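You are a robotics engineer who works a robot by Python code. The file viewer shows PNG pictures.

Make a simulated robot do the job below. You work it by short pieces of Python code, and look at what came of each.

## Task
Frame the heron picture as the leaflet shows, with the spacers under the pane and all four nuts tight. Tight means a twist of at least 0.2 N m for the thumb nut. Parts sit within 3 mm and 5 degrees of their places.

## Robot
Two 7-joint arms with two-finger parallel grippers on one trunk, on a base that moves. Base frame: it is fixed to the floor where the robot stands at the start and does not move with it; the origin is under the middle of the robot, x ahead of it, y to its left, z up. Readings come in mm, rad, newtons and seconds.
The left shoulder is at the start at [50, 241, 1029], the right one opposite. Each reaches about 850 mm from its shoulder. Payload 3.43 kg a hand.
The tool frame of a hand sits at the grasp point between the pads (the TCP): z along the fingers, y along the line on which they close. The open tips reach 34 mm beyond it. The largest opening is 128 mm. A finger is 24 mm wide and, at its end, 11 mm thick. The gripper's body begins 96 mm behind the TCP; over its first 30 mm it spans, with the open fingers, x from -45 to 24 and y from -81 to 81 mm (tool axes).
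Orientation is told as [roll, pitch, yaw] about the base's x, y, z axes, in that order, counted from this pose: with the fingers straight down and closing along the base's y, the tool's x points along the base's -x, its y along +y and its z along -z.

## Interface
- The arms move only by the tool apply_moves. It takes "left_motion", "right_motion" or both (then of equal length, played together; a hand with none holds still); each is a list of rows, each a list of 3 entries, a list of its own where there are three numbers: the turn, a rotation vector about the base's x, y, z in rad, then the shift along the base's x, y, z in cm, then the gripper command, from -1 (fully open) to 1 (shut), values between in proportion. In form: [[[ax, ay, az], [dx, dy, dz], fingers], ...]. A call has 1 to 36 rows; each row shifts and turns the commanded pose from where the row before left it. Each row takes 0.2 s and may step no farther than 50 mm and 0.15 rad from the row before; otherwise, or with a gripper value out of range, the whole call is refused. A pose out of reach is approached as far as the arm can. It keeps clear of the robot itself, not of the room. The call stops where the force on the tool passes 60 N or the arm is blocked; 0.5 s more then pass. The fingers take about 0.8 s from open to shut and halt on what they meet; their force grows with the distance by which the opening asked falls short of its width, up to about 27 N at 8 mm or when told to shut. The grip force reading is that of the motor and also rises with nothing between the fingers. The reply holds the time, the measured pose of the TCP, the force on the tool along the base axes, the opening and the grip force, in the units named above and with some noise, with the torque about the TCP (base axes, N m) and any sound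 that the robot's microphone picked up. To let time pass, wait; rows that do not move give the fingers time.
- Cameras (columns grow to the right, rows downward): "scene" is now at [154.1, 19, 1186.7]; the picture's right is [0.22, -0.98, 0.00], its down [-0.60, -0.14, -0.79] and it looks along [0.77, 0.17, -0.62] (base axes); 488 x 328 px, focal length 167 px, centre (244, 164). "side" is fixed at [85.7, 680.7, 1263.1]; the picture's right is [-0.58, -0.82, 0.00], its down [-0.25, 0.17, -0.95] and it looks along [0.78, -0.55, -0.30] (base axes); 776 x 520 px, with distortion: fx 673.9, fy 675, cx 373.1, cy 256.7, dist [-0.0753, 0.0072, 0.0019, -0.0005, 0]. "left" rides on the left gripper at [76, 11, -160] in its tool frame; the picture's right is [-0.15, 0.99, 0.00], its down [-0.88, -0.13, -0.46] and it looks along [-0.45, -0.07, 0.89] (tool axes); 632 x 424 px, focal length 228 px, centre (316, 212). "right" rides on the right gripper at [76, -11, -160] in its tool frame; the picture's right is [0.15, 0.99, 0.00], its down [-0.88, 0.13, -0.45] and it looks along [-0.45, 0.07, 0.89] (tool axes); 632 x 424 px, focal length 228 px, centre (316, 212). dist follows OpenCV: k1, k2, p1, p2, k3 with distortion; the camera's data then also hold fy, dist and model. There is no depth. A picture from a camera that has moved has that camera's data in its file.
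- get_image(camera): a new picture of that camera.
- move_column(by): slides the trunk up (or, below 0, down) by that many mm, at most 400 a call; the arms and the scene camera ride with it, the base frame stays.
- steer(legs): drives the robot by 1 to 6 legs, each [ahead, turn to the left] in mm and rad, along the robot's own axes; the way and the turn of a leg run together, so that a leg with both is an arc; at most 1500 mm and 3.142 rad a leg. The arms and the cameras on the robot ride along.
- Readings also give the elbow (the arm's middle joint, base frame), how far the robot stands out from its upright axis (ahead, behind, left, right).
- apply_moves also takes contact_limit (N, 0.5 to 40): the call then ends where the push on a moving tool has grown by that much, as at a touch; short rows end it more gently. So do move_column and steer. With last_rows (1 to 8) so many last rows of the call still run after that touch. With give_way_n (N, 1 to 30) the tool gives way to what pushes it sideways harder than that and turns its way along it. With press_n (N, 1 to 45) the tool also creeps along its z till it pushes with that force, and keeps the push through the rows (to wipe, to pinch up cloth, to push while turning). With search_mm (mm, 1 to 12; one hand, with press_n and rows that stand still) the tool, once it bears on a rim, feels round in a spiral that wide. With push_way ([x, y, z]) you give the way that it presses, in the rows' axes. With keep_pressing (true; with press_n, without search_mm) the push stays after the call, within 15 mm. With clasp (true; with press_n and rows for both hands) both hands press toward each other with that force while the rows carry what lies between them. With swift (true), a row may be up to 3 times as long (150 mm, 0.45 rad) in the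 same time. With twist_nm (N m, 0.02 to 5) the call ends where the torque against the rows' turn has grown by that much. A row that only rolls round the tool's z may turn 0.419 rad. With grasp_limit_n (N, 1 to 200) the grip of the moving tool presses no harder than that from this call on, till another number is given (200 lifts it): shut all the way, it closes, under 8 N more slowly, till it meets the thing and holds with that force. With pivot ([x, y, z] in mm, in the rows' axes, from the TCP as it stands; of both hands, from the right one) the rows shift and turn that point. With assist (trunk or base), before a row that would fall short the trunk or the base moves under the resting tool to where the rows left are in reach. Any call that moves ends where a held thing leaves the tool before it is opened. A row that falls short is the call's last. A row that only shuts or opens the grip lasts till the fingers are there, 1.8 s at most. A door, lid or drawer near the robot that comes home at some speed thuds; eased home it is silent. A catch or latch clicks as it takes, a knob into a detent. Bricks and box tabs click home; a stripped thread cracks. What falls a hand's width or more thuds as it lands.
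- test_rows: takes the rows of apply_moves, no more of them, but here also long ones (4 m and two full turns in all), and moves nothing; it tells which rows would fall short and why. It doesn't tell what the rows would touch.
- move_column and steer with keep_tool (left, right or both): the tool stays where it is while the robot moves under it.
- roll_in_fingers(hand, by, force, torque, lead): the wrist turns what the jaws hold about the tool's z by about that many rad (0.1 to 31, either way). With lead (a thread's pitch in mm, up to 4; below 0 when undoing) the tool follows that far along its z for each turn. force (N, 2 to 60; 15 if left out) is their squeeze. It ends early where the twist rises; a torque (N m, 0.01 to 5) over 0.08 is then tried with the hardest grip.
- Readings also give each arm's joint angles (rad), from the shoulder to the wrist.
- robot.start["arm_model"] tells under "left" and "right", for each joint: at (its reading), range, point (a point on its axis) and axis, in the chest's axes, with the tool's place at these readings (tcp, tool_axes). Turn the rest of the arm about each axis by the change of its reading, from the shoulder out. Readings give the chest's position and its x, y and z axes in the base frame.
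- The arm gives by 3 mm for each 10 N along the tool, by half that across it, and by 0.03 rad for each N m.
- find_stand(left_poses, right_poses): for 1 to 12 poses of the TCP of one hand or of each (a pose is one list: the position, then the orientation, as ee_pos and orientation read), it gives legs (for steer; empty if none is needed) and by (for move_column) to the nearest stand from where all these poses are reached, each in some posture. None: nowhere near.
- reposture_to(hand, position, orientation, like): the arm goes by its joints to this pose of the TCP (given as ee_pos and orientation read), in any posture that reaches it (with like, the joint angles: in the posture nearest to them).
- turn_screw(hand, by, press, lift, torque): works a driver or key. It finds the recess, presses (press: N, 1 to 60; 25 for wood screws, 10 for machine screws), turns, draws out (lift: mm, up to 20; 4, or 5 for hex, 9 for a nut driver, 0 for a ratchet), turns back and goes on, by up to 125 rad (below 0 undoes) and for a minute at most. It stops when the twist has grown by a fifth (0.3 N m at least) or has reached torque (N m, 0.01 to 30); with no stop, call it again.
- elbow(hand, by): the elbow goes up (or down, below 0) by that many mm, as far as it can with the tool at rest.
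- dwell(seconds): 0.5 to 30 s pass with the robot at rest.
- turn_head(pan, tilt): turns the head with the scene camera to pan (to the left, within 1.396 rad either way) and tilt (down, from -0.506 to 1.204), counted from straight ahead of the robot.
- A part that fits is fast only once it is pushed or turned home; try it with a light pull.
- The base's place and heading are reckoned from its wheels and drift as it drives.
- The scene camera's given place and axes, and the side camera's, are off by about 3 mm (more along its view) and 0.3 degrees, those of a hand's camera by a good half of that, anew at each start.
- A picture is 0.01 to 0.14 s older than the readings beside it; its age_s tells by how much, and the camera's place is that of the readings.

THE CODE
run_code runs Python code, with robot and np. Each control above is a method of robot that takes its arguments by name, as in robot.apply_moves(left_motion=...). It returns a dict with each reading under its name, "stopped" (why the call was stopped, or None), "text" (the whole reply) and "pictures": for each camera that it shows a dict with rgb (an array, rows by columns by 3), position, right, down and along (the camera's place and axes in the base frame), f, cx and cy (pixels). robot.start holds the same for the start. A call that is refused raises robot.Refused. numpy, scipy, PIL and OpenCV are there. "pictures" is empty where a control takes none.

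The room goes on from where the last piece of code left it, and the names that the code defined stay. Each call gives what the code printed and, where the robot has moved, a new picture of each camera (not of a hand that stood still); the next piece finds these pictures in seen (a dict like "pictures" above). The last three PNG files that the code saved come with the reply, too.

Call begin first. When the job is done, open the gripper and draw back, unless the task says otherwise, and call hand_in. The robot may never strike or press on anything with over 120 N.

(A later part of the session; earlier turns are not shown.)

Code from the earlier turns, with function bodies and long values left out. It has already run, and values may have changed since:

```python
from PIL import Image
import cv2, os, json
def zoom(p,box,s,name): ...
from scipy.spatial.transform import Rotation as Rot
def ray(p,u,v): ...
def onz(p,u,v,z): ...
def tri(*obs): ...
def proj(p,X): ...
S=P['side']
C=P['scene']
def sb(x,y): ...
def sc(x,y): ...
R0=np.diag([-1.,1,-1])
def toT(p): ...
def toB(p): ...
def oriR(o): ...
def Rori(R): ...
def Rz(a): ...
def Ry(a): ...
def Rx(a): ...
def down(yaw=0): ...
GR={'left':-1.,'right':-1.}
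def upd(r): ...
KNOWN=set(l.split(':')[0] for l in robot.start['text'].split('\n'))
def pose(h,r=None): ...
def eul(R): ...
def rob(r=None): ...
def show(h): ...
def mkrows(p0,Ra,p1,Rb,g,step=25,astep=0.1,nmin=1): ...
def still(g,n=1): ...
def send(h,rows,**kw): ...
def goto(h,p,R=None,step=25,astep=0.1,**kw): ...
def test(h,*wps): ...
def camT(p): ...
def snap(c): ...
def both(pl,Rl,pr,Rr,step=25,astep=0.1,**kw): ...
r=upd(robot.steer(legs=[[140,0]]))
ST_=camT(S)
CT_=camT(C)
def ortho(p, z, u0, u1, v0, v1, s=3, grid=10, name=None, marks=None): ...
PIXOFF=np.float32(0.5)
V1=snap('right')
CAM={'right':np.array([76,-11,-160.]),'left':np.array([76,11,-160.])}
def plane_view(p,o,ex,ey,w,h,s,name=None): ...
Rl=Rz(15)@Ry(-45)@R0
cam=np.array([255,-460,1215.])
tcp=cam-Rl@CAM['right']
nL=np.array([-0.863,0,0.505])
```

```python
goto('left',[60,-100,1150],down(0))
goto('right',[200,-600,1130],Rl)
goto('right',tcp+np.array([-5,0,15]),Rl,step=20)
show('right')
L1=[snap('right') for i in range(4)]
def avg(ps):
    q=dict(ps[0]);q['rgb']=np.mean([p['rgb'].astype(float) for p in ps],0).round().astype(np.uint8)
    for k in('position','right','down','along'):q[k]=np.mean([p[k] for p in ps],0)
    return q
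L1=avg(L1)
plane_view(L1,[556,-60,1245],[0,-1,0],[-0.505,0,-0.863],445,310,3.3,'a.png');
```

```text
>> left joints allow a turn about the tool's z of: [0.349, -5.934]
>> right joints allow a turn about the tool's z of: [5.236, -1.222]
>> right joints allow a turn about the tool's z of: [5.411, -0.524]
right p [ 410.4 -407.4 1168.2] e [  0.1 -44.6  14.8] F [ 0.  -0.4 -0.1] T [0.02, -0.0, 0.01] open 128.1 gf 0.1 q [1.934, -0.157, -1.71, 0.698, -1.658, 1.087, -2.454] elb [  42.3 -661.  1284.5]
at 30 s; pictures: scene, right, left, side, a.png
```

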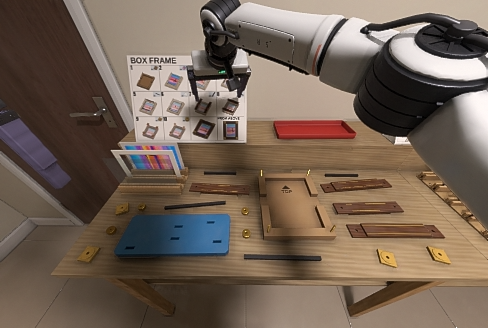

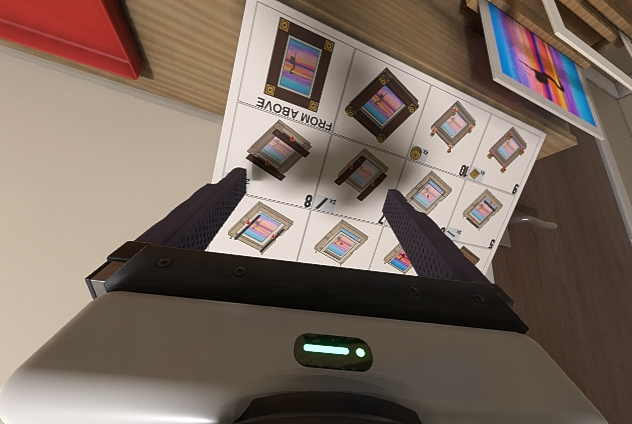

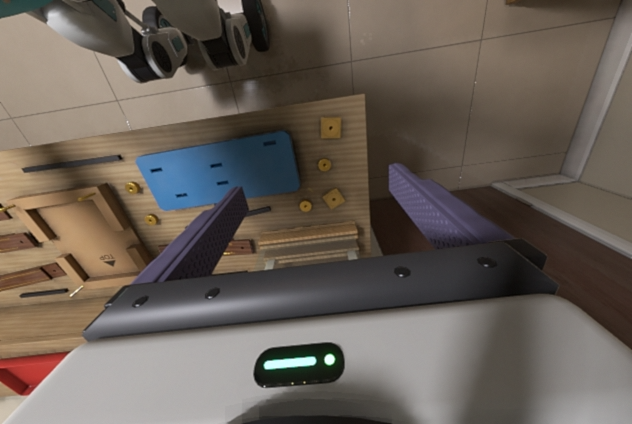

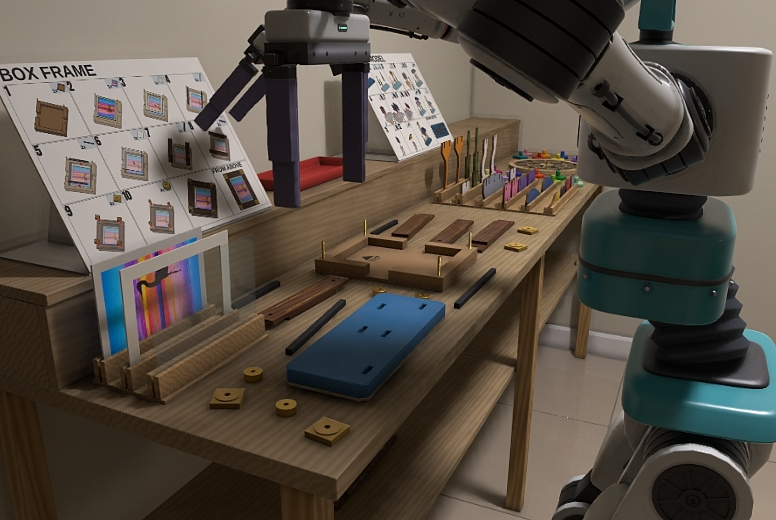

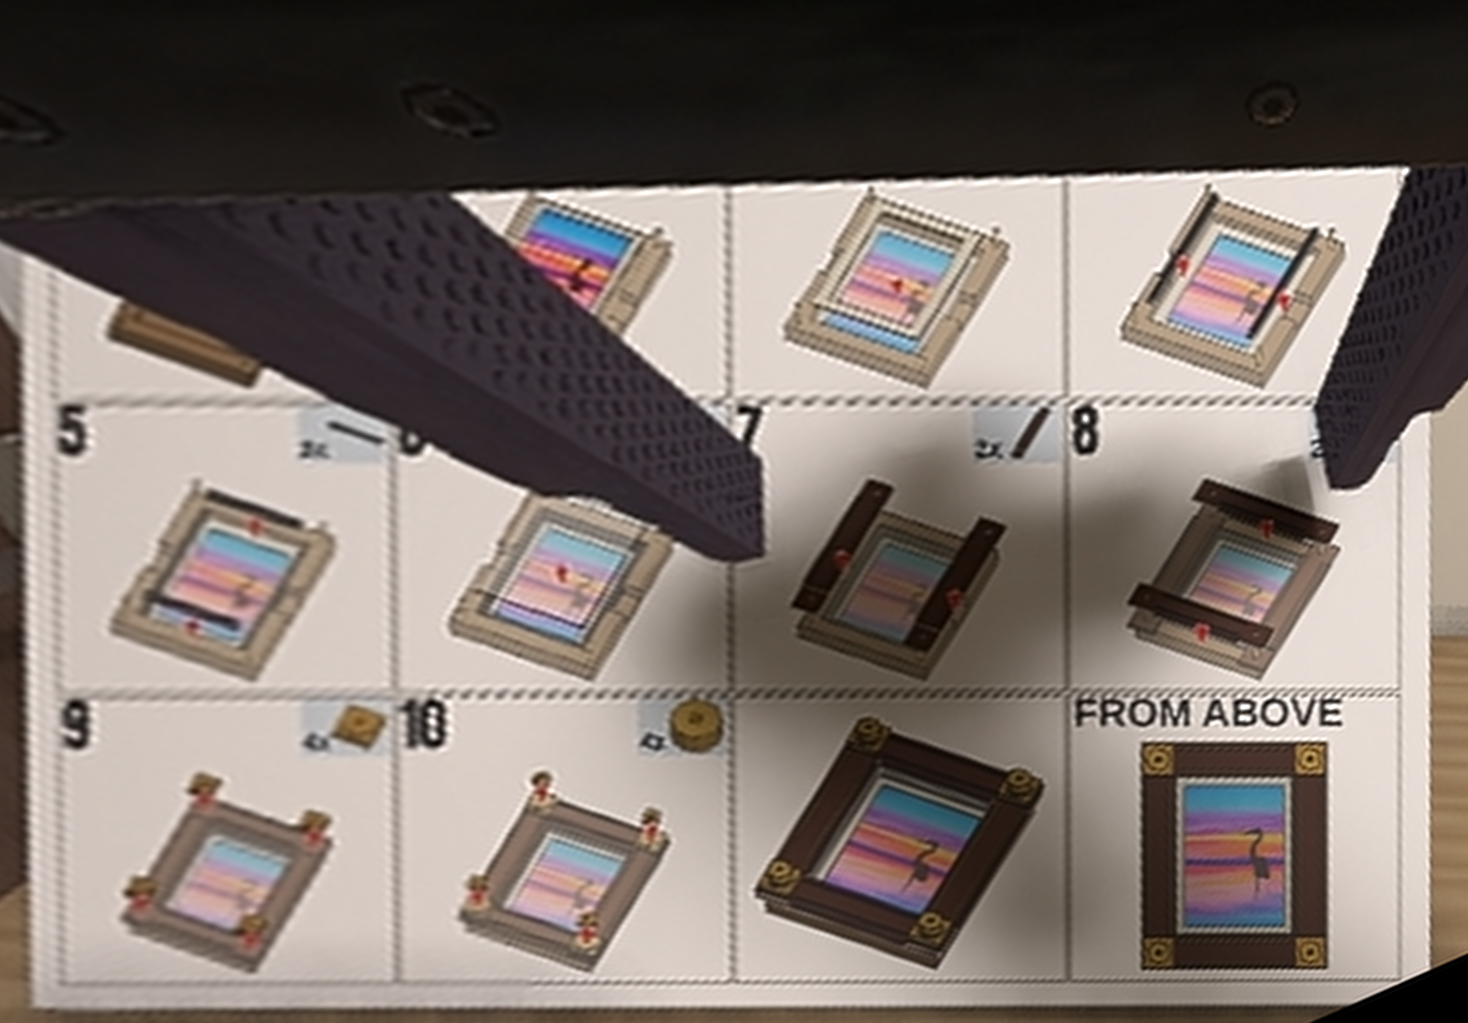

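```python
goto('right',[250,-560,1150],Rl)
goto('right',[230,-635,1000],down(0))
ps=[snap('right') for i in range(5)]
with np.printoptions(precision=4):
    for p in ps: print(p['position'],p['along'],p['right'])
print([float(np.abs(ps[0]['rgb'].astype(float)-p['rgb']).mean()) for p in ps])
r=robot.get_image(camera='right');print(r['text'],r['taken'])
for i in range(4):
    r=upd(robot.dwell(seconds=0.5));print(r['right_ee_pos'],r['right_orientation'],r['right_force'],r['right_joint angles'],r['robot x, y, heading'],r['chest position'])
```

```text
>> right joints allow a turn about the tool's z of: [5.061, -1.047]
>> right joints allow a turn about the tool's z of: [5.411, -0.698]
[ 155.1595 -647.0928 1157.7   ] [ 0.4491  0.0669 -0.8909] [-0.1521  0.9883 -0.0024]
[ 155.1595 -647.0928 1157.7   ] [ 0.4491  0.0669 -0.8909] [-0.1521  0.9883 -0.0024]
[ 155.1595 -647.0928 1157.7   ] [ 0.4491  0.0669 -0.8909] [-0.1521  0.9883 -0.0024]
[ 155.1595 -647.0928 1157.7   ] [ 0.4491  0.0669 -0.8909] [-0.1521  0.9883 -0.0024]
[ 155.1595 -647.0928 1157.7   ] [ 0.4491  0.0669 -0.8909] [-0.1521  0.9883 -0.0024]
[0.0, 9.05792607077462, 5.055114789825651, 3.62086393400207, 10.708405481251493]
taken 
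>> left_mean force: [0.19, 0.5, 0.24]
>> right_mean force: [0.17, -0.03, -0.12]
[1083.4, -68.2, 999.7] [-0.004, -0.002, 0.507] [-0.8, -0.4, -0.6] [1.887, 0.489, -1.871, 1.447, -1.279, 1.466, -2.241] [554.6, -195.8, 0.506] [555.4, -191.0, 1179.7]
>> left_mean force: [0.02, -0.06, 0.0]
>> right_mean force: [-0.1, -0.04, 0.0]
[1083.4, -68.2, 999.8] [-0.004, -0.002, 0.507] [-0.6, 0.4, -0.8] [1.887, 0.489, -1.871, 1.447, -1.279, 1.464, -2.241] [554.6, -195.8, 0.506] [555.4, -191.0, 1179.7]
>> left_mean force: [-0.03, 0.0, 0.41]
>> right_mean force: [-0.09, -0.25, -0.3]
[1083.4, -68.2, 999.8] [-0.004, -0.001, 0.505] [0.7, -0.8, -0.3] [1.887, 0.489, -1.871, 1.447, -1.279, 1.464, -2.241] [554.6, -195.8, 0.506] [555.4, -191.0, 1179.7]
>> left_mean force: [0.42, 0.14, 0.16]
>> right_mean force: [0.25, 0.27, 0.42]
[1083.4, -68.3, 999.8] [-0.004, -0.001, 0.505] [-0.2, -0.2, -0.4] [1.887, 0.489, -1.871, 1.447, -1.279, 1.464, -2.241] [554.6, -195.8, 0.506] [555.4, -191.0, 1179.7]
at 36 s; pictures: scene, right, side
```

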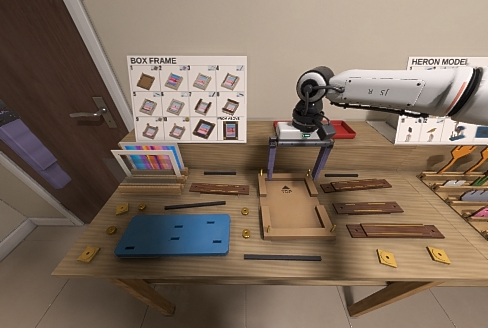

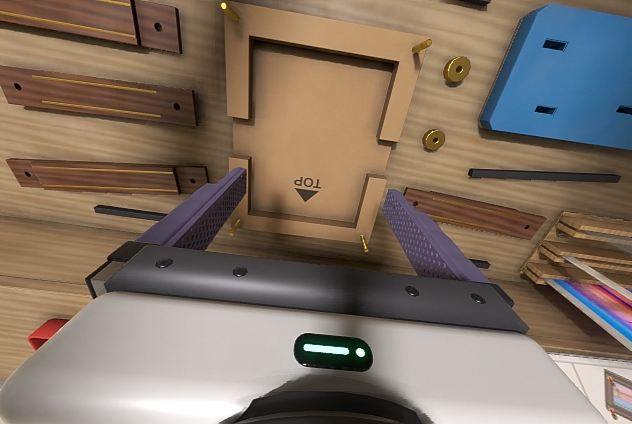

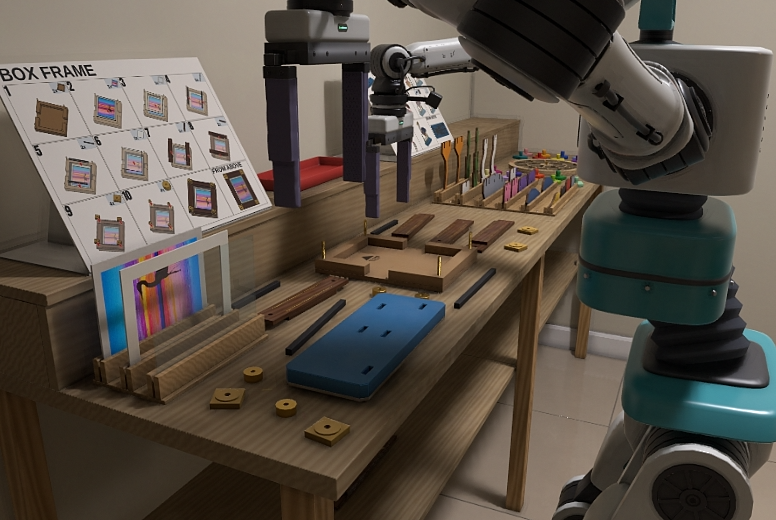

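```python
KNOWN|={'left joints allow a turn about the tool\'s z of','right joints allow a turn about the tool\'s z of','left_mean force','right_mean force'}
def look(c,n=2,wait=0.5):
    if wait: upd(robot.dwell(seconds=wait))
    q=avg([snap(c) for i in range(n)]);q['hand']=c
    if c in GR: q['tp'],q['tR']=pose(c)
    return q
def yawto(h,p,y0,y1,step=25):
    p0,Ra=pose(h);n=max(1,int(np.ceil(abs(y1-y0)/80)))
    rows=[]
    for i in range(1,n+1):
        pp=p0+(np.array(p,float)-p0)*i/n if i>0 else p0
        Rb=down(y0+(y1-y0)*i/n)
        rows+=mkrows(p0+(np.array(p,float)-p0)*(i-1)/n,Ra,pp,Rb,GR[h],step,0.13);Ra=Rb
    return send(h,rows)
VW=[look('right')]
y=0
for p,yy in [([200,-640,985],-90),([150,-640,985],-180),([200,-680,985],-250),([150,-860,985],-180),([200,-860,985],-90),([230,-900,985],0)]:
    yawto('right',p,y,yy);y=yy
    VW.append(look('right'));show('right')
Image.fromarray(np.vstack([np.hstack([v['rgb'] for v in VW[i:i+2]]) for i in (1,3,5)])).save('a.png')
```

```text
right p [ 202.2 -639.1  985.7] e [  0.2  -0.1 -90.3] F [-0.1  0.2 -0.1] T [-0.05, -0.01, 0.0] open 128.1 gf 0.0 q [2.004, 0.515, -2.047, 1.599, -1.196, 1.325, -0.616] elb [  18.4 -866.3 1290.2]
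right p [ 150.  -641.3  985.1] e [  -0.1    0.3 -179.7] F [0.9 0.6 0.3] T [0.02, -0.0, 0.0] open 128.1 gf 0.0 q [2.176, 0.545, -2.204, 1.836, -1.124, 1.189, 1.038] elb [  -9.3 -874.5 1323.1]
right p [ 197.9 -680.8  985.2] e [ -0.1  -0.3 110. ] F [-0.5  0.5 -0.4] T [0.01, -0.02, 0.0] open 128.1 gf 0.0 q [2.101, 0.586, -2.19, 1.644, -1.133, 1.26, 2.079] elb [  -3.  -889.3 1302.6]
right p [ 150.5 -859.5  986.2] e [ -0.1   0.2 179.7] F [ 0.  -0.1  0.3] T [-0.01, 0.0, 0.01] open 128.1 gf 0.0 q [2.121, 1.143, -2.129, 1.785, -1.368, 1.475, 0.579] elb [ -111.  -1005.1  1244.8]
right p [ 200.7 -859.8  983.2] e [  0.1   0.1 -89.8] F [-0.3 -0.1  0.1] T [0.01, -0.03, -0.03] open 128.1 gf 0.1 q [1.988, 1.012, -2.033, 1.559, -1.351, 1.471, -1.086] elb [ -73.4 -987.4 1244. ]
right p [ 230.2 -898.3  984.2] e [ 0.1 -0.2  0. ] F [-0.2  0.1  0.2] T [-0.01, -0.04, 0.01] open 128.1 gf 0.1 q [1.913, 0.977, -1.965, 1.347, -1.363, 1.506, -2.813] elb [ -57.6 -976.9 1235.4]
at 57 s; pictures: scene, right, side, a.png
```

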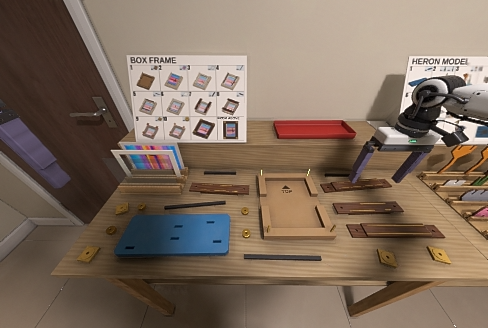

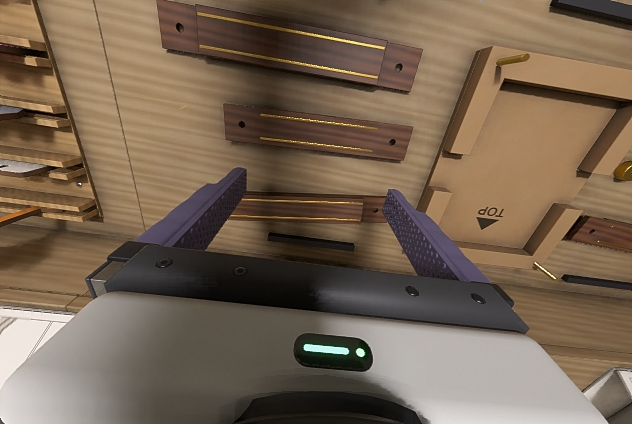

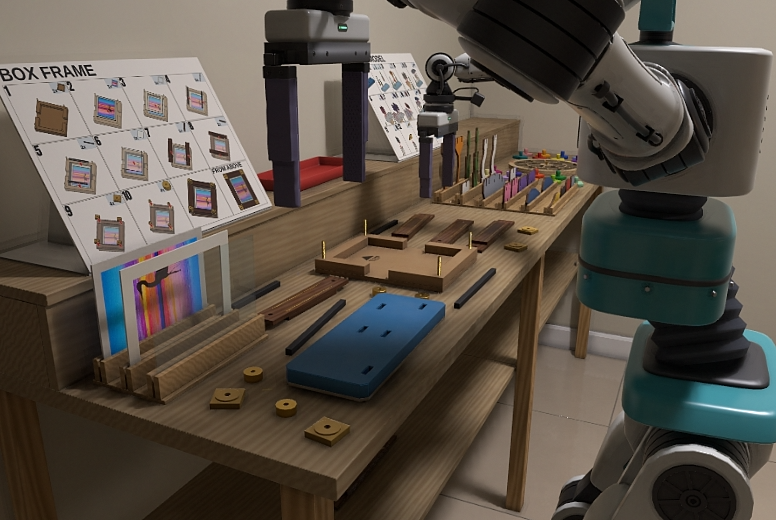

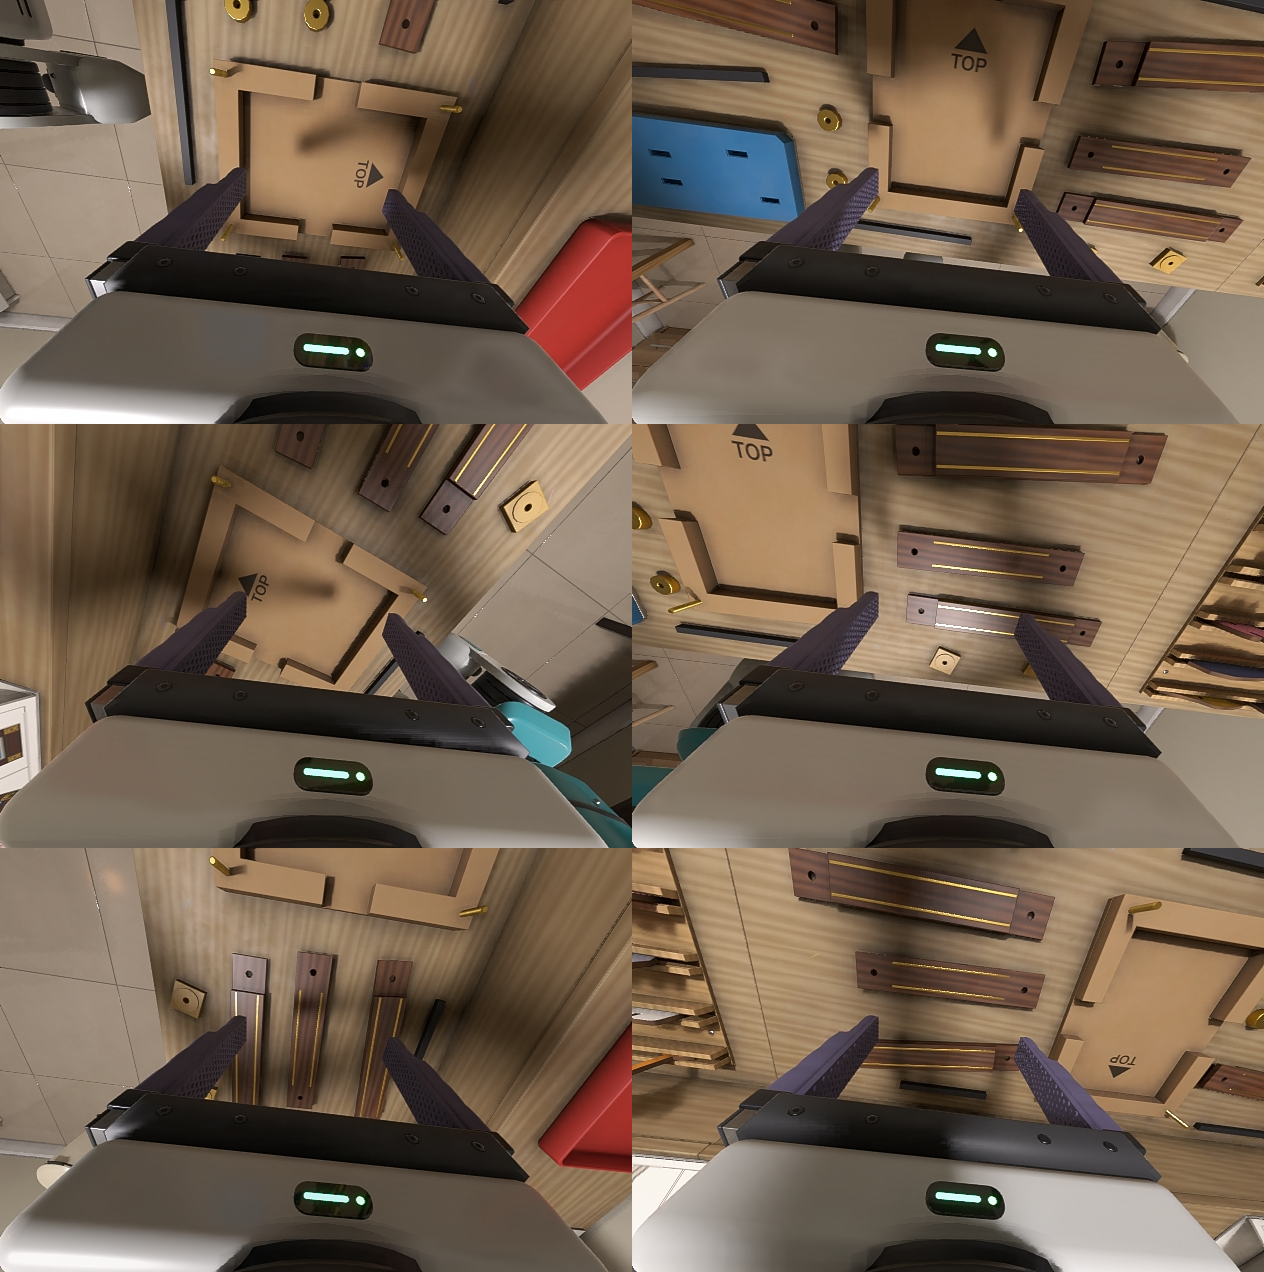

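```python
VW.append(V1)
# occlusion mask of right gripper (open)
mask=np.zeros((424,632),np.uint8)
cv2.fillPoly(mask,[np.array([(0,424),(0,380),(85,270),(135,236),(200,182),(238,163),(251,168),(250,195),(212,248),(412,270),(380,210),(383,186),(398,186),(440,222),(490,278),(632,400),(632,424)])],1)
def vis(p,X,m=6):
    uv=proj(p,X)[0]
    if not(m<uv[0]<632-m and m<uv[1]<424-m): return False
    if (np.array(X)-p['position'])@p['along']<=0: return False
    x,y=int(uv[0]),int(uv[1]);return mask[max(y-3,0):y+4,max(x-3,0):x+4].max()==0
def blob(p,X,rad,s=6,dark=True):
    im=ortho(p,X[2],X[0]-rad,X[0]+rad,X[1]-rad,X[1]+rad,s,0)
    g=im.astype(float)[...,:2].mean(2)
    if not dark:g=255-g
    n=g.shape[0];Y,Xx=np.mgrid[:g.shape[0],:g.shape[1]];rr=np.hypot(Y-n/2,Xx-n/2)
    bg=np.median(g[(rr>n*.3)&(rr<n*.5)]);gs=cv2.GaussianBlur(g,(0,0),s*.7);gs[rr>n*.4]=999
    i=np.unravel_index(gs.argmin(),g.shape);lo=gs[i]
    b=(g<(bg+lo)/2).astype(np.uint8);nl,lab=cv2.connectedComponents(b);b=lab==lab[i]
    cy,cx=Y[b].mean(),Xx[b].mean()
    Xn=np.array([X[0]+rad-(cy+.5)/s,X[1]+rad-(cx+.5)/s,X[2]])
    im=im.copy();cv2.drawMarker(im,(int(round(cx)),int(round(cy))),(0,255,0),cv2.MARKER_CROSS,9,1)
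    return Xn,b.sum()/s/s,im
F0={'tri':tri((VW[0],306.5,195),(VW[2],971-632,43))[0],
 'LA1':tri((VW[2],1119-632,64),(VW[5],392,979-848))[0],
 'LA2':tri((VW[0],27,174),(VW[4],1140-632,460-424))[0],
 'SA1':tri((VW[6],1024-632,990-848),(VW[4],914-632,551-424))[0],
 'SA2':tri((VW[6],874-632,972-848),(VW[4],1063-632,568-424))[0],
 'LB1':tri((VW[6],1031-632,915-848),(VW[4],922-632,610-424))[0],
 'LB2':tri((VW[6],811-632,875-848),(VW[4],1083-632,632-424))[0],
 'SB1':tri((VW[1],405,23),(VW[2],815-632,25))[0],
 'N1':tri((VW[1],315,12),(VW[2],829-632,118))[0],
 'N2':tri((VW[1],237,4),(VW[0],459,68))[0],
 'P1':tri((VW[3],528,508-424),(VW[5],189,1000-848))[0]}
print(F0)
OBS=[];tiles=[]
for k,X in F0.items():
    row=[]
    for i,p in enumerate(VW):
        t=np.zeros((120,120,3),np.uint8)
        if vis(p,X,14 if k=='tri' else 5):
            Xn,a,im=blob(p,X,26 if k=='tri' else 9)
            OBS.append((k,i,proj(p,Xn)[0],a));t=cv2.resize(im,(120,120))
        row.append(t)
    tiles.append(np.hstack(row))
Image.fromarray(np.vstack(tiles)).save('a.png')
```

```text
{'tri': array([ 273.7, -643.4,  881.5]), 'LA1': array([ 286.5, -808.1,  850. ]), 'LA2': array([  311.9, -1034. ,   853.1]), 'SA1': array([ 190.7, -813.3,  865.8]), 'SA2': array([ 196.8, -987.5,  868.6]), 'LB1': array([ 117.5, -827.9,  860.6]), 'LB2': array([  116.8, -1052.1,   858.3]), 'SB1': array([ 267.9, -491.3,  867. ]), 'N1': array([ 181.4, -491.4,  852.1]), 'N2': array([ 107.5, -499.2,  865. ]), 'P1': array([  54.3, -859.7,  880.5])}
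at 57 s; pictures: a.png
```

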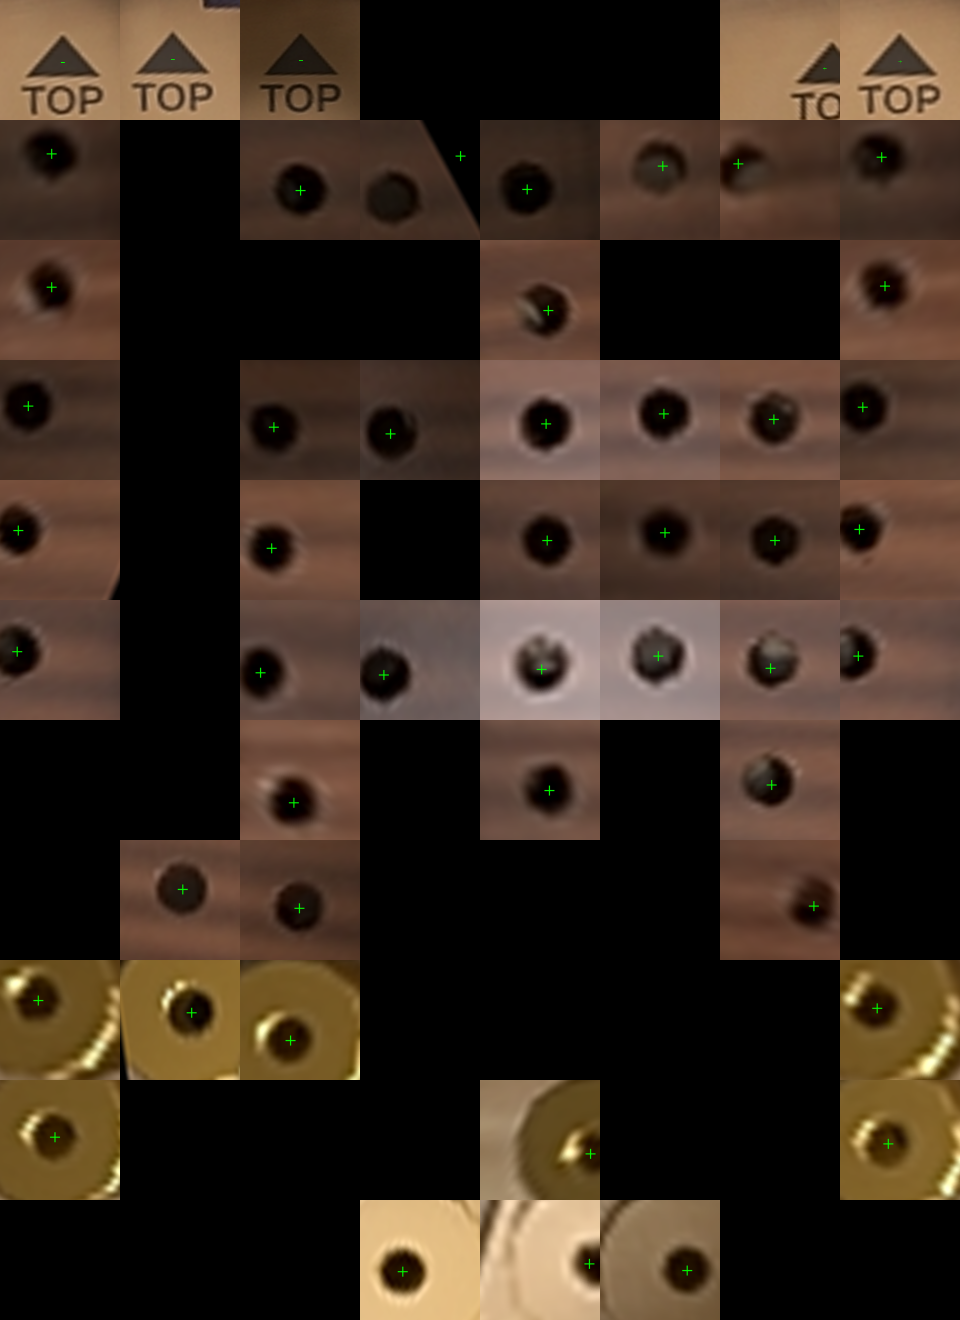

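```python
from scipy.optimize import least_squares
CAL={'right':np.zeros(7),'left':np.zeros(7)}
def corr(p,c=None):
    if c is None: c=CAL.get(p.get('hand','right'))
    if c is None: return p
    q=dict(p);M=np.c_[p['right'],p['down'],p['along']]
    q['position']=p['position']+M@c[:3]
    M2=M@Rot.from_rotvec(c[3:6]/1000).as_matrix()
    q['right'],q['down'],q['along']=M2.T
    q['f']=p['f']*(1+c[6]/1000)
    return q
def BA(views,obs,F,c0,fsig=0.3,fixed={}):
    ks=[k for k in F if sum(o[0]==k for o in obs)>=2 or k in fixed]
    obs=[o for o in obs if o[0] in ks]
    def res(x):
        c=x[:7];vs=[corr(v,c) for v in views];X={k:x[7+3*i:10+3*i] for i,k in enumerate(ks)}
        r=[(proj(vs[i],X[k])[0]-uv)/0.25 for k,i,uv,a in obs]
        fx=[(X[k]-fixed[k])/0.2 for k in fixed if k in X]
        return np.concatenate(r+fx+[c[:3]/2.5,c[3:6]/3.5,[c[6]/fsig]])
    x0=np.concatenate([c0]+[F[k] for k in ks])
    s=least_squares(res,x0,loss='soft_l1')
    rr=res(s.x)[:2*len(obs)].reshape(-1,2)*.25
    cov=np.linalg.inv(s.jac.T@s.jac)
    return s.x[:7],{k:s.x[7+3*i:10+3*i] for i,k in enumerate(ks)},rr,obs,np.sqrt(np.diag(cov))[:7]
def detect(views,F,c):
    OBS=[];tiles=[]
    for k,X in F.items():
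        row=[]
        for i,p in enumerate(views):
            t=np.zeros((100,100,3),np.uint8);q=corr(p,c)
            if vis(q,X,14 if k=='tri' else 8):
                Xn,a,im=blob(q,X,26 if k=='tri' else 8)
                OBS.append((k,i,proj(q,Xn)[0],a));t=cv2.resize(im,(100,100))
            row.append(t)
        tiles.append(np.hstack(row))
    return OBS,np.vstack(tiles)
c,F1,rr,ob,sd=BA(VW,OBS,F0,np.zeros(7))
for it in range(2):
    OBS,til=detect(VW,F1,c)
    c,F1,rr,ob,sd=BA(VW,OBS,F1,c)
with np.printoptions(precision=2):
    print(c,sd,np.sqrt((rr**2).mean()),np.median(np.abs(rr)))
    for k in F1: print(k,F1[k])
    for o,e in zip(ob,rr):
        if np.abs(e).max()>0.45: print(o[0],o[1],e,round(o[3]))
    print(BA(VW,OBS,F1,c,20)[0::4])
Image.fromarray(til).save('a.png')
```

```text
[-1.08 -0.96 -3.51 -0.56 -1.18  2.88 -0.01] [0.29 2.03 3.94 2.1  0.74 0.81 0.3 ] 0.7058100157330618 0.2704026957309651
tri [ 279.83 -644.72  860.53]
LA1 [ 285.81 -805.38  856.02]
LA2 [  311.53 -1035.07   854.95]
SA1 [ 190.25 -811.93  862.87]
SA2 [ 196.17 -990.85  864.06]
LB1 [ 114.59 -825.7   856.67]
LB2 [  113.31 -1053.62   858.29]
SB1 [ 270.03 -488.06  863.91]
N1 [ 181.87 -492.55  861.85]
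N2 [ 104.5  -494.59  858.28]
P1 [  38.76 -868.25  859.78]
tri 0 [ 0.98 -0.28] 328
tri 2 [0.78 0.03] 341
tri 3 [ 1.72 -4.76] 474
tri 6 [0.18 0.78] 322
LA1 0 [ 1.03 -0.24] 37
LA1 3 [-0.72 -0.75] 46
LA1 4 [-0.2   1.08] 44
LA1 5 [ 0.09 -0.85] 41
LA2 0 [0.56 0.48] 31
LA2 4 [0.03 0.76] 32
SA1 0 [ 0.82 -0.43] 42
SA1 3 [-0.39 -0.73] 45
SA1 4 [-0.18  1.07] 43
SA1 6 [-0.23  0.52] 41
SA2 4 [-0.42  1.19] 41
SA2 6 [-0.53  0.54] 41
SA2 7 [-0.69 -0.18] 34
LB1 0 [ 0.36 -0.61] 41
LB1 2 [ 0.59 -0.02] 38
LB1 3 [-0.1  -0.49] 47
LB1 4 [-0.31  0.79] 38
LB1 5 [-0.19 -0.49] 49
LB1 6 [-0.34  1.25] 30
LB2 4 [-0.85  1.44] 36
SB1 2 [0.89 0.23] 40
SB1 6 [-0.02  0.87] 32
N1 0 [ 0.63 -0.14] 27
N1 2 [0.69 0.26] 29
N1 7 [-0.21  0.58] 27
N2 7 [-0.29  0.51] 30
P1 3 [-0.25 -0.86] 40
P1 4 [-0.1   0.74] 34
(array([-1.06, -0.7 , -3.16, -0.4 , -1.21,  2.83, -2.74]), array([0.29, 1.95, 3.72, 2.12, 0.76, 0.81, 4.95]))
at 57 s; pictures: a.png
```

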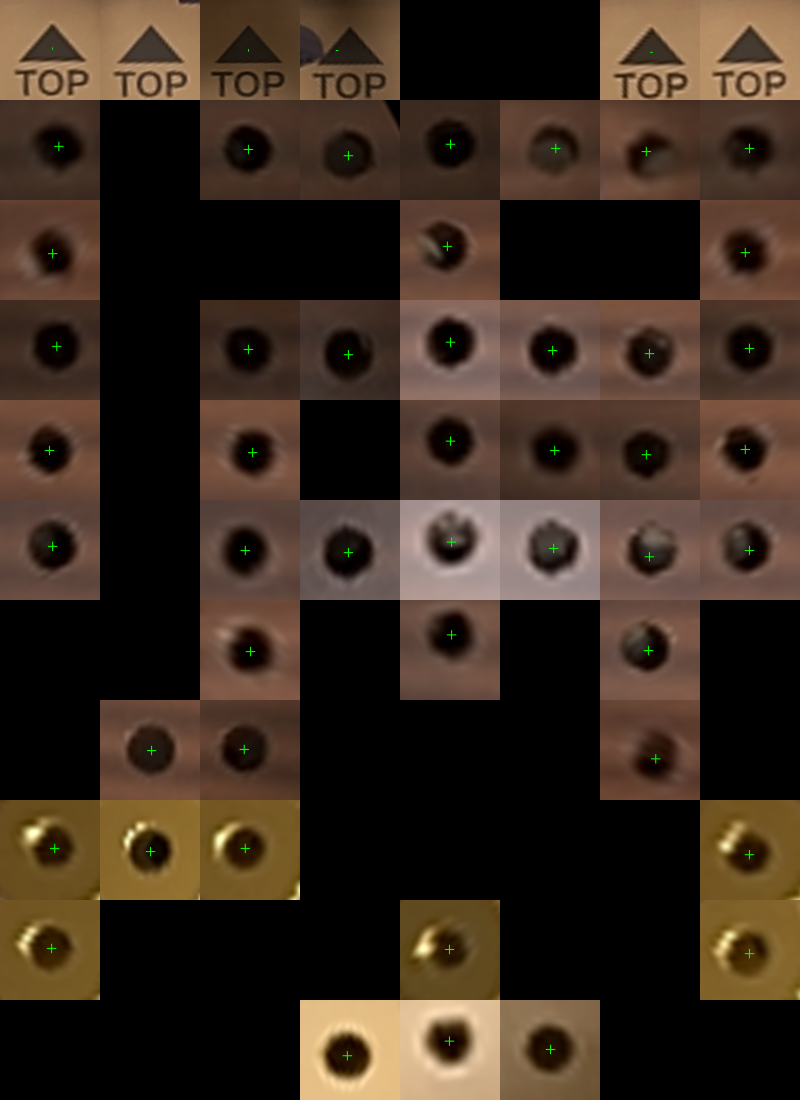

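```python
def rel(v):
    M=np.c_[v['right'],v['down'],v['along']]
    return v['tR'].T@(v['position']-v['tp']),Rot.from_matrix(v['tR'].T@M).as_rotvec()*1000
for v in VW[:7]: print(*rel(v))
tmp=[look('right',1) for i in range(6)]
with np.printoptions(precision=2):
    for v in tmp:
        Xn,a,im=blob(corr(v,c),F1['SA1'],8)
        print(*rel(v),v['position'],v['along']*1000,v['tp'],Xn,proj(corr(v,c),Xn))
print(os.listdir('pics')[-6:])
```

```text
[  73.3  -12.5 -159. ] [-391.4 -336.7 1394.4]
[  74.6  -10.3 -159.3] [-389.6 -336.3 1393. ]
[  76.8  -12.7 -159.3] [-390.8 -338.4 1395.7]
[  74.9  -12.3 -158.5] [-389.1 -334.6 1396.6]
[  77.6  -12.2 -157. ] [-389.8 -336.4 1392.8]
[  75.5  -10.6 -159.3] [-390.  -335.8 1395.4]
[  74.5  -10.3 -157.7] [-387.8 -334.5 1394.3]
[  74.66  -10.35 -157.71] [-387.88 -334.79 1394.6 ] [ 154.94 -908.72 1141.7 ] [ 452.33   67.75 -889.3 ] [ 230.23 -898.17  984.3 ] [ 189.56 -811.92  862.87] [[392.44 142.19]]
[  74.61  -10.26 -157.71] [-387.88 -334.78 1394.73] [ 154.94 -908.72 1141.7 ] [ 452.28   67.66 -889.3 ] [ 230.18 -898.26  984.3 ] [ 189.57 -811.86  862.87] [[392.48 142.19]]
[  74.61  -10.26 -157.71] [-387.8  -334.67 1394.8 ] [ 154.94 -908.72 1141.7 ] [ 452.19   67.71 -889.4 ] [ 230.18 -898.26  984.3 ] [ 189.57 -811.86  862.87] [[392.47 142.22]]
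[  74.61  -10.26 -157.71] [-387.8  -334.67 1394.8 ] [ 154.94 -908.72 1141.7 ] [ 452.19   67.71 -889.4 ] [ 230.18 -898.26  984.3 ] [ 189.56 -811.84  862.87] [[392.49 142.22]]
[  74.61  -10.26 -157.71] [-387.84 -334.76 1394.8 ] [ 154.94 -908.72 1141.7 ] [ 452.28   67.66 -889.4 ] [ 230.18 -898.26  984.3 ] [ 189.58 -811.83  862.87] [[392.49 142.21]]
[  74.61  -10.26 -157.71] [-387.8  -334.66 1394.76] [ 154.94 -908.72 1141.7 ] [ 452.19   67.71 -889.4 ] [ 230.18 -898.26  984.3 ] [ 189.55 -811.86  862.87] [[392.48 142.21]]
['072_right.png', '001_scene.json', '046_right.json', '000_right.json', '000_side.png', '031_right.json']
at 60 s; pictures: scene, side
```

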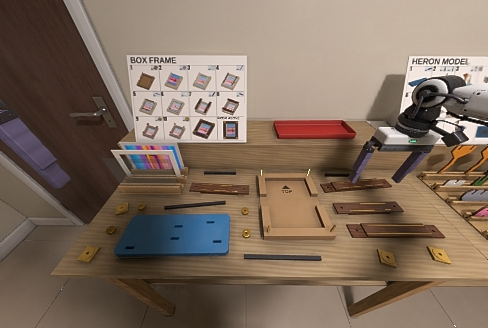

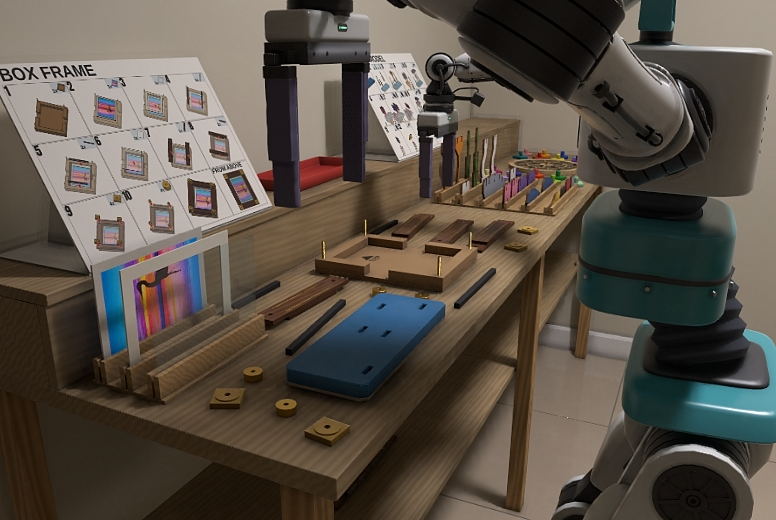

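```python
rs=[rel(v) for v in VW[:7]]
MP=np.mean([a for a,b in rs],0);MR=Rot.from_rotvec(np.mean([b for a,b in rs],0)/1000).as_matrix()
def fromtool(v,wp=1,wr=1):
    q=dict(v);M=v['tR']@MR;M0=np.c_[v['right'],v['down'],v['along']]
    q['position']=(1-wp)*v['position']+wp*(v['tp']+v['tR']@MP)
    q['right'],q['down'],q['along']=((1-wr)*M0+wr*M).T
    return q
O2=[o for o in OBS if o[1]<7 and not(o[0]=='tri' and o[1]==3)]
with np.printoptions(precision=2):
  for wp,wr in [(0,0),(.5,.5),(1,1),(1,0),(0,1),(.5,0),(-.5,0)]:
    c2,F2,rr,ob,sd=BA([fromtool(v,wp,wr) for v in VW[:7]],O2,F1,c)
    print(wp,wr,c2,np.sqrt((rr**2).mean()))
```

```text
0 0 [-1.32 -1.06 -2.33  0.8  -0.67  3.48  0.  ] 0.5321829545151788
0.5 0.5 [-1.05 -1.01 -2.26  0.88 -1.08  1.9   0.02] 0.2864050133532498
1 1 [-0.77 -0.73 -2.24  2.13 -1.87  0.51  0.03] 0.3038795539632131
1 0 [-0.86 -1.76 -0.61  1.83 -2.    1.13 -0.01] 0.21175801298065983
0 1 [-1.16 -0.63 -2.52  0.51 -0.27  2.66  0.02] 0.5569743090913477
0.5 0 [-1.05 -1.42 -2.    0.52 -1.32  2.07  0.  ] 0.30978890976986667
-0.5 0 [-1.6  -0.69 -2.07  1.84  0.08  4.84  0.  ] 0.7930198574663642
at 60 s; pictures: none, as the robot has not moved
```

```python
def fromtool(v,wp=1,wr=0):
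    q=dict(v);M0=np.c_[v['right'],v['down'],v['along']]
    M=(1-wr)*M0+wr*v['tR']@MR
    q['position']=(1-wp)*v['position']+wp*(v['tp']+M@MR.T@MP)
    q['right'],q['down'],q['along']=M.T
    return q
with np.printoptions(precision=2):
  for wp,wr in [(1,0),(1,.25),(1,.5),(1,1),(.8,0),(.8,.25),(1.2,0),(1,-.25)]:
    c2,F2,rr,ob,sd=BA([fromtool(v,wp,wr) for v in VW[:7]],O2,F1,c)
    print(wp,wr,c2,np.sqrt((rr**2).mean()))
  c2,F2,rr,ob,sd=BA([fromtool(v,1,0) for v in VW[:7]],O2,F1,c)
  for k in F2: print(k,F2[k])
  for i in range(7): print(i,np.mean([e for o,e in zip(ob,rr) if o[1]==i],0))
  for v in VW[:7]: print(v['position']-fromtool(v)['position'])
```

```text
1 0 [-0.78 -1.43 -1.11  1.87 -1.96  0.51  0.01] 0.2146812962513131
1 0.25 [-0.78 -1.29 -1.35  1.9  -1.96  0.64  0.02] 0.2232631025592012
1 0.5 [-0.78 -1.13 -1.61  1.97 -1.95  0.71  0.02] 0.24308125255777585
1 1 [-0.77 -0.73 -2.24  2.13 -1.87  0.51  0.03] 0.3038792056626802
0.8 0 [-0.89 -1.25 -1.5   1.71 -1.58  0.96  0.01] 0.21302953380427386
0.8 0.25 [-0.9  -1.11 -1.7   1.74 -1.55  1.04  0.02] 0.2152125821895368
1.2 0 [-0.64 -1.66 -0.81  1.7  -2.42  0.06  0.01] 0.26467437552364653
1 -0.25 [-0.79 -1.52 -0.94  1.88 -1.94  0.4   0.  ] 0.21871822346043002
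tri [ 278.75 -644.94  856.3 ]
LA1 [ 284.75 -805.7   853.45]
LA2 [  310.93 -1037.02   850.93]
SA1 [ 189.1  -812.45  859.9 ]
SA2 [ 195.26 -992.41  860.09]
LB1 [ 113.06 -826.44  852.84]
LB2 [  112.21 -1057.33   852.46]
SB1 [ 268.75 -487.11  859.43]
N1 [ 179.97 -490.96  854.87]
N2 [ 102.61 -496.43  858.92]
P1 [  37.31 -868.85  856.61]
0 [0.06 0.15]
1 [-0.01  0.12]
2 [-0.05  0.14]
3 [ 0.09 -0.12]
4 [ 0.01 -0.16]
5 [-0.09 -0.16]
6 [-0.03  0.01]
[ 2.21 -0.78  0.54]
[ 1.26 -0.74  0.72]
[1.15 1.34 0.87]
[ 0.6   0.45 -0.18]
[ 2.24  0.57 -1.61]
[0.99 0.21 0.74]
[ 0.45  1.17 -1.06]
at 60 s; pictures: none, as the robot has not moved
```

```python
VW=VW[:7]
for p,R in [([200,-800,975],Rx(25)@R0),([230,-760,975],Ry(-25)@R0),([190,-740,975],Rx(-22)@R0),([200,-760,975],Ry(20)@R0),([230,-740,950],R0)]:
    goto('right',p,R);VW.append(look('right'));show('right')
with np.printoptions(precision=2):
  for d in [(0,0,0),(1,0,0),(1,0,0),(-1,0,0),(-1,0,0),(0,0.5,0),(0,0.5,0),(0,-1,0),(0,0,2),(0,0,-2),(10,0,0),(-10,0,0)]:
    p0,Ra=pose('right');r=send('right',mkrows(p0,Ra,p0+d,Ra,-1));print(d,pose('right')[0]-p0,eul(pose('right')[1]),r['time'])
```

```text
right p [ 199.7 -800.6  975.2] e [24.8  0.  -0. ] F [-0.1 -0.3 -1. ] T [0.0, 0.01, -0.01] open 128.1 gf 0.1 q [1.81, 1.096, -1.868, 1.506, -1.047, 1.34, -2.808] elb [ -84.2 -996.9 1210.7]
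right p [ 229.  -760.3  975.1] e [  0.3 -24.9  -0.1] F [ 0.2 -0.3 -0.9] T [0.02, 0.02, 0.01] open 128.1 gf 0.1 q [1.918, 1.012, -1.958, 1.962, -1.803, 1.162, -2.128] elb [ -67.4 -983.4 1230.6]
right p [ 189.7 -738.9  975.5] e [-22.1   0.1   0. ] F [ 0.9  0.2 -0.3] T [0.05, -0.03, 0.0] open 128.1 gf 0.1 q [1.92, 0.581, -2.007, 1.67, -1.503, 1.642, -2.128] elb [  13.5 -884.3 1265.5]
right p [ 202.  -761.7  974.4] e [ 0.1 19.9  0. ] F [-0.6  0.2 -0.9] T [0.01, 0.02, 0.04] open 128.1 gf 0.0 q [1.775, 0.637, -1.885, 1.213, -1.168, 1.749, -2.594] elb [  16.1 -896.6 1226.3]
right p [ 228.  -739.4  951. ] e [-0.1  0.1  0. ] F [-0.1 -0.8  0.3] T [-0.0, 0.01, 0.01] open 128.1 gf 0.1 q [1.81, 0.737, -1.911, 1.515, -1.379, 1.407, -2.405] elb [  -4.6 -921.1 1232.7]
(0, 0, 0) [ 0.04 -0.14  0.  ] [-0.06  0.17  0.03] 70.9
(1, 0, 0) [ 2.9  -0.11 -1.4 ] [0.06 0.17 0.03] 71.4
(1, 0, 0) [ 0.49 -0.15  0.6 ] [0.06 0.17 0.03] 71.8
(-1, 0, 0) [-3.4   1.07 -0.4 ] [-0.06  0.17  0.03] 72.3
(-1, 0, 0) [ 0.09 -0.05  0.  ] [-0.06  0.17  0.03] 72.6
(0, 0.5, 0) [-0.05 -0.09  0.1 ] [-0.06  0.17  0.03] 72.9
(0, 0.5, 0) [0.54 0.16 1.2 ] [-0.06  0.17  0.03] 73.6
(0, -1, 0) [ 0.04 -1.39 -0.6 ] [0.06 0.17 0.03] 74.0
(0, 0, 2) [0.83 0.68 2.2 ] [-0.06  0.17  0.03] 74.5
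(0, 0, -2) [-0.7  -0.64 -1.6 ] [-0.06  0.17  0.03] 75.1
(10, 0, 0) [10.1   1.98 -1.2 ] [0.06 0.17 0.03] 75.7
(-10, 0, 0) [-8.78 -1.45  1.1 ] [-0.06  0.06  0.03] 76.3
at 76 s; pictures: scene, right, side
```

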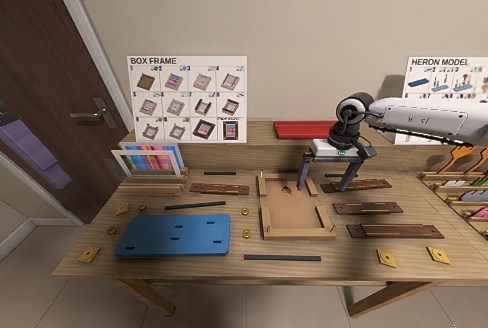

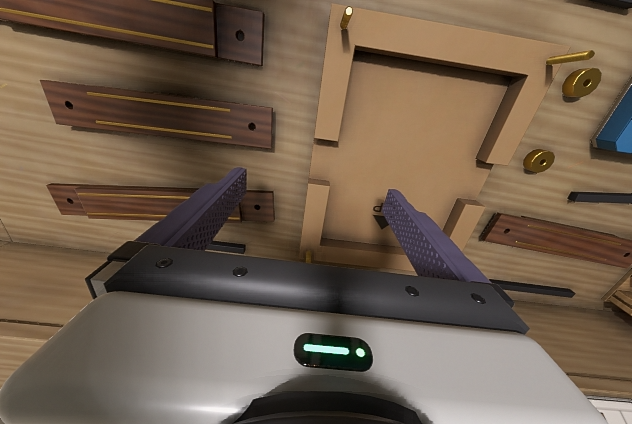

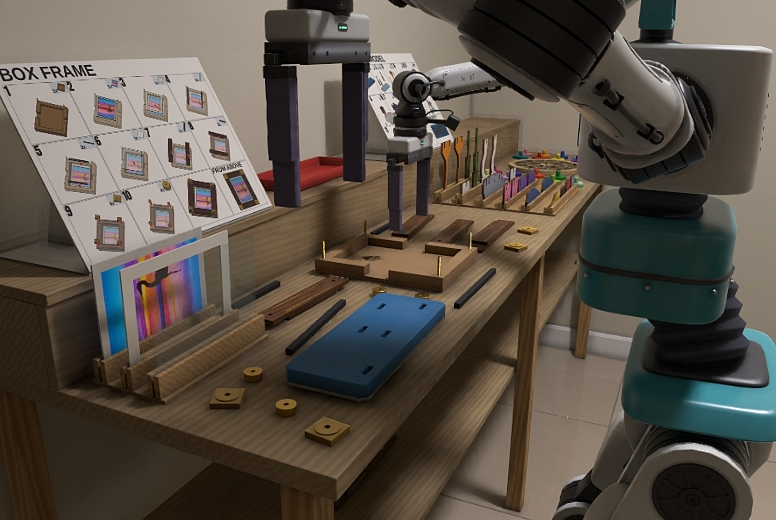

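```python
CAL['right']=c2
def vispos(v,F,keys):
    q=corr(fromtool(v));obs=[]
    for k in keys:
        if vis(q,F[k],8):
            Xn,a,im=blob(q,F[k],8);obs.append((k,proj(q,Xn)[0]))
    def res(d):
        w=dict(q);w['position']=q['position']+d
        return np.concatenate([proj(w,F[k])[0]-uv for k,uv in obs])
    s=least_squares(res,np.zeros(3));return v['tp']+s.x,len(obs)
keys=['SA1','SA2','LB1','LA1','SB1','N1','LA2']
cum=np.zeros(3);ref=None
with np.printoptions(precision=2):
  for d in [(0,0,0),(1,0,0),(1,0,0),(-1,0,0),(-1,0,0),(0,0.5,0),(0,0.5,0),(0,-1,0),(0,0,2),(0,0,-2),(10,0,0),(-10,0,0),(0,10,0),(0,-10,0),(0,0,10),(0,0,-10)]:
    p0,Ra=pose('right');r=send('right',mkrows(p0,Ra,p0+d,Ra,-1));cum+=d
    v=look('right',1);vp,n=vispos(v,F2,keys)
    if ref is None: ref=vp.copy();refc=v['position']+vp-v['tp']*0-vp
    print(d,'vis-cmd',vp-ref-cum,'read-cmd',v['tp']-ref-cum,'cam-cmd',v['position']-refc-cum,n,v['along']*1000)
```

```text
(0, 0, 0) vis-cmd [0. 0. 0.] read-cmd [ 1.49 -0.74  1.2 ] cam-cmd [-0. -0.  0.] 7 [ 448.7    67.58 -891.1 ]
(1, 0, 0) vis-cmd [-0.9  -0.85 -0.01] read-cmd [ 0.3  -0.87 -0.  ] cam-cmd [-1.47 -0.65  0.4 ] 7 [ 448.8    66.72 -891.1 ]
(1, 0, 0) vis-cmd [-1.08 -0.8  -0.07] read-cmd [-0.09 -1.43  1.4 ] cam-cmd [-0.79 -2.15  0.5 ] 7 [ 449.56   66.87 -890.7 ]
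(-1, 0, 0) vis-cmd [-0.06 -0.78 -0.06] read-cmd [ 0.91 -1.43  1.5 ] cam-cmd [ 0.21 -2.15  0.5 ] 7 [ 449.7    66.91 -890.7 ]
(-1, 0, 0) vis-cmd [-0.76 -0.88  0.02] read-cmd [-0.8  -0.75  0.4 ] cam-cmd [-1.32 -1.78 -0.3 ] 7 [ 447.73   66.85 -891.6 ]
(0, 0.5, 0) vis-cmd [-0.78 -1.24 -0.08] read-cmd [-0.88 -1.2   0.4 ] cam-cmd [-1.27 -2.2  -0.4 ] 7 [ 447.64   66.9  -891.7 ]
(0, 0.5, 0) vis-cmd [ 0.02 -0.8  -0.06] read-cmd [ 1.9 -1.4 -0. ] cam-cmd [-0.76 -0.93  0.9 ] 7 [ 449.41   67.41 -890.8 ]
(0, -1, 0) vis-cmd [ 0.19 -1.13 -0.1 ] read-cmd [ 1.73 -0.08 -1.1 ] cam-cmd [-1.2  -2.19  0.1 ] 7 [ 447.09   68.8  -891.8 ]
(0, 0, 2) vis-cmd [-0.04 -0.86  0.34] read-cmd [ 1.35 -1.81  0.3 ] cam-cmd [-0.58 -1.05  0.7 ] 7 [ 449.21   67.06 -890.9 ]
(0, 0, -2) vis-cmd [ 0.04 -1.07  0.8 ] read-cmd [0.94 0.13 1.9 ] cam-cmd [-0.56 -1.63  2.1 ] 7 [ 449.37   67.77 -890.8 ]
(10, 0, 0) vis-cmd [ 0.19 -1.73  0.46] read-cmd [ 0.54 -1.5  -0.3 ] cam-cmd [-0.87 -2.28 -0.3 ] 7 [ 448.86   67.26 -891.  ]
(-10, 0, 0) vis-cmd [-0.37 -1.98  0.25] read-cmd [-0.1  -1.13 -0.3 ] cam-cmd [-1.16 -2.1   1.4 ] 7 [ 449.66   69.33 -890.6 ]
(0, 10, 0) vis-cmd [-0.03 -1.36  0.35] read-cmd [ 1.12 -1.65  0.3 ] cam-cmd [ 0.49 -2.05  1.7 ] 7 [ 447.59   66.81 -891.7 ]
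(0, -10, 0) vis-cmd [-0.19 -1.53  0.26] read-cmd [ 1.02 -1.17  0.6 ] cam-cmd [-0.49 -3.38  1.5 ] 7 [ 448.18   67.06 -891.4 ]
(0, 0, 10) vis-cmd [-0.07 -1.79  0.3 ] read-cmd [ 1.08 -1.89  0.5 ] cam-cmd [ 0.07 -2.78  1.2 ] 7 [ 448.42   67.27 -891.3 ]
(0, 0, -10) vis-cmd [ 0.57 -0.92 -0.28] read-cmd [ 0.38 -0.48  0.5 ] cam-cmd [-1.13 -1.43  0.4 ] 7 [ 448.7    67.58 -891.2 ]
at 92 s; pictures: scene, side
```

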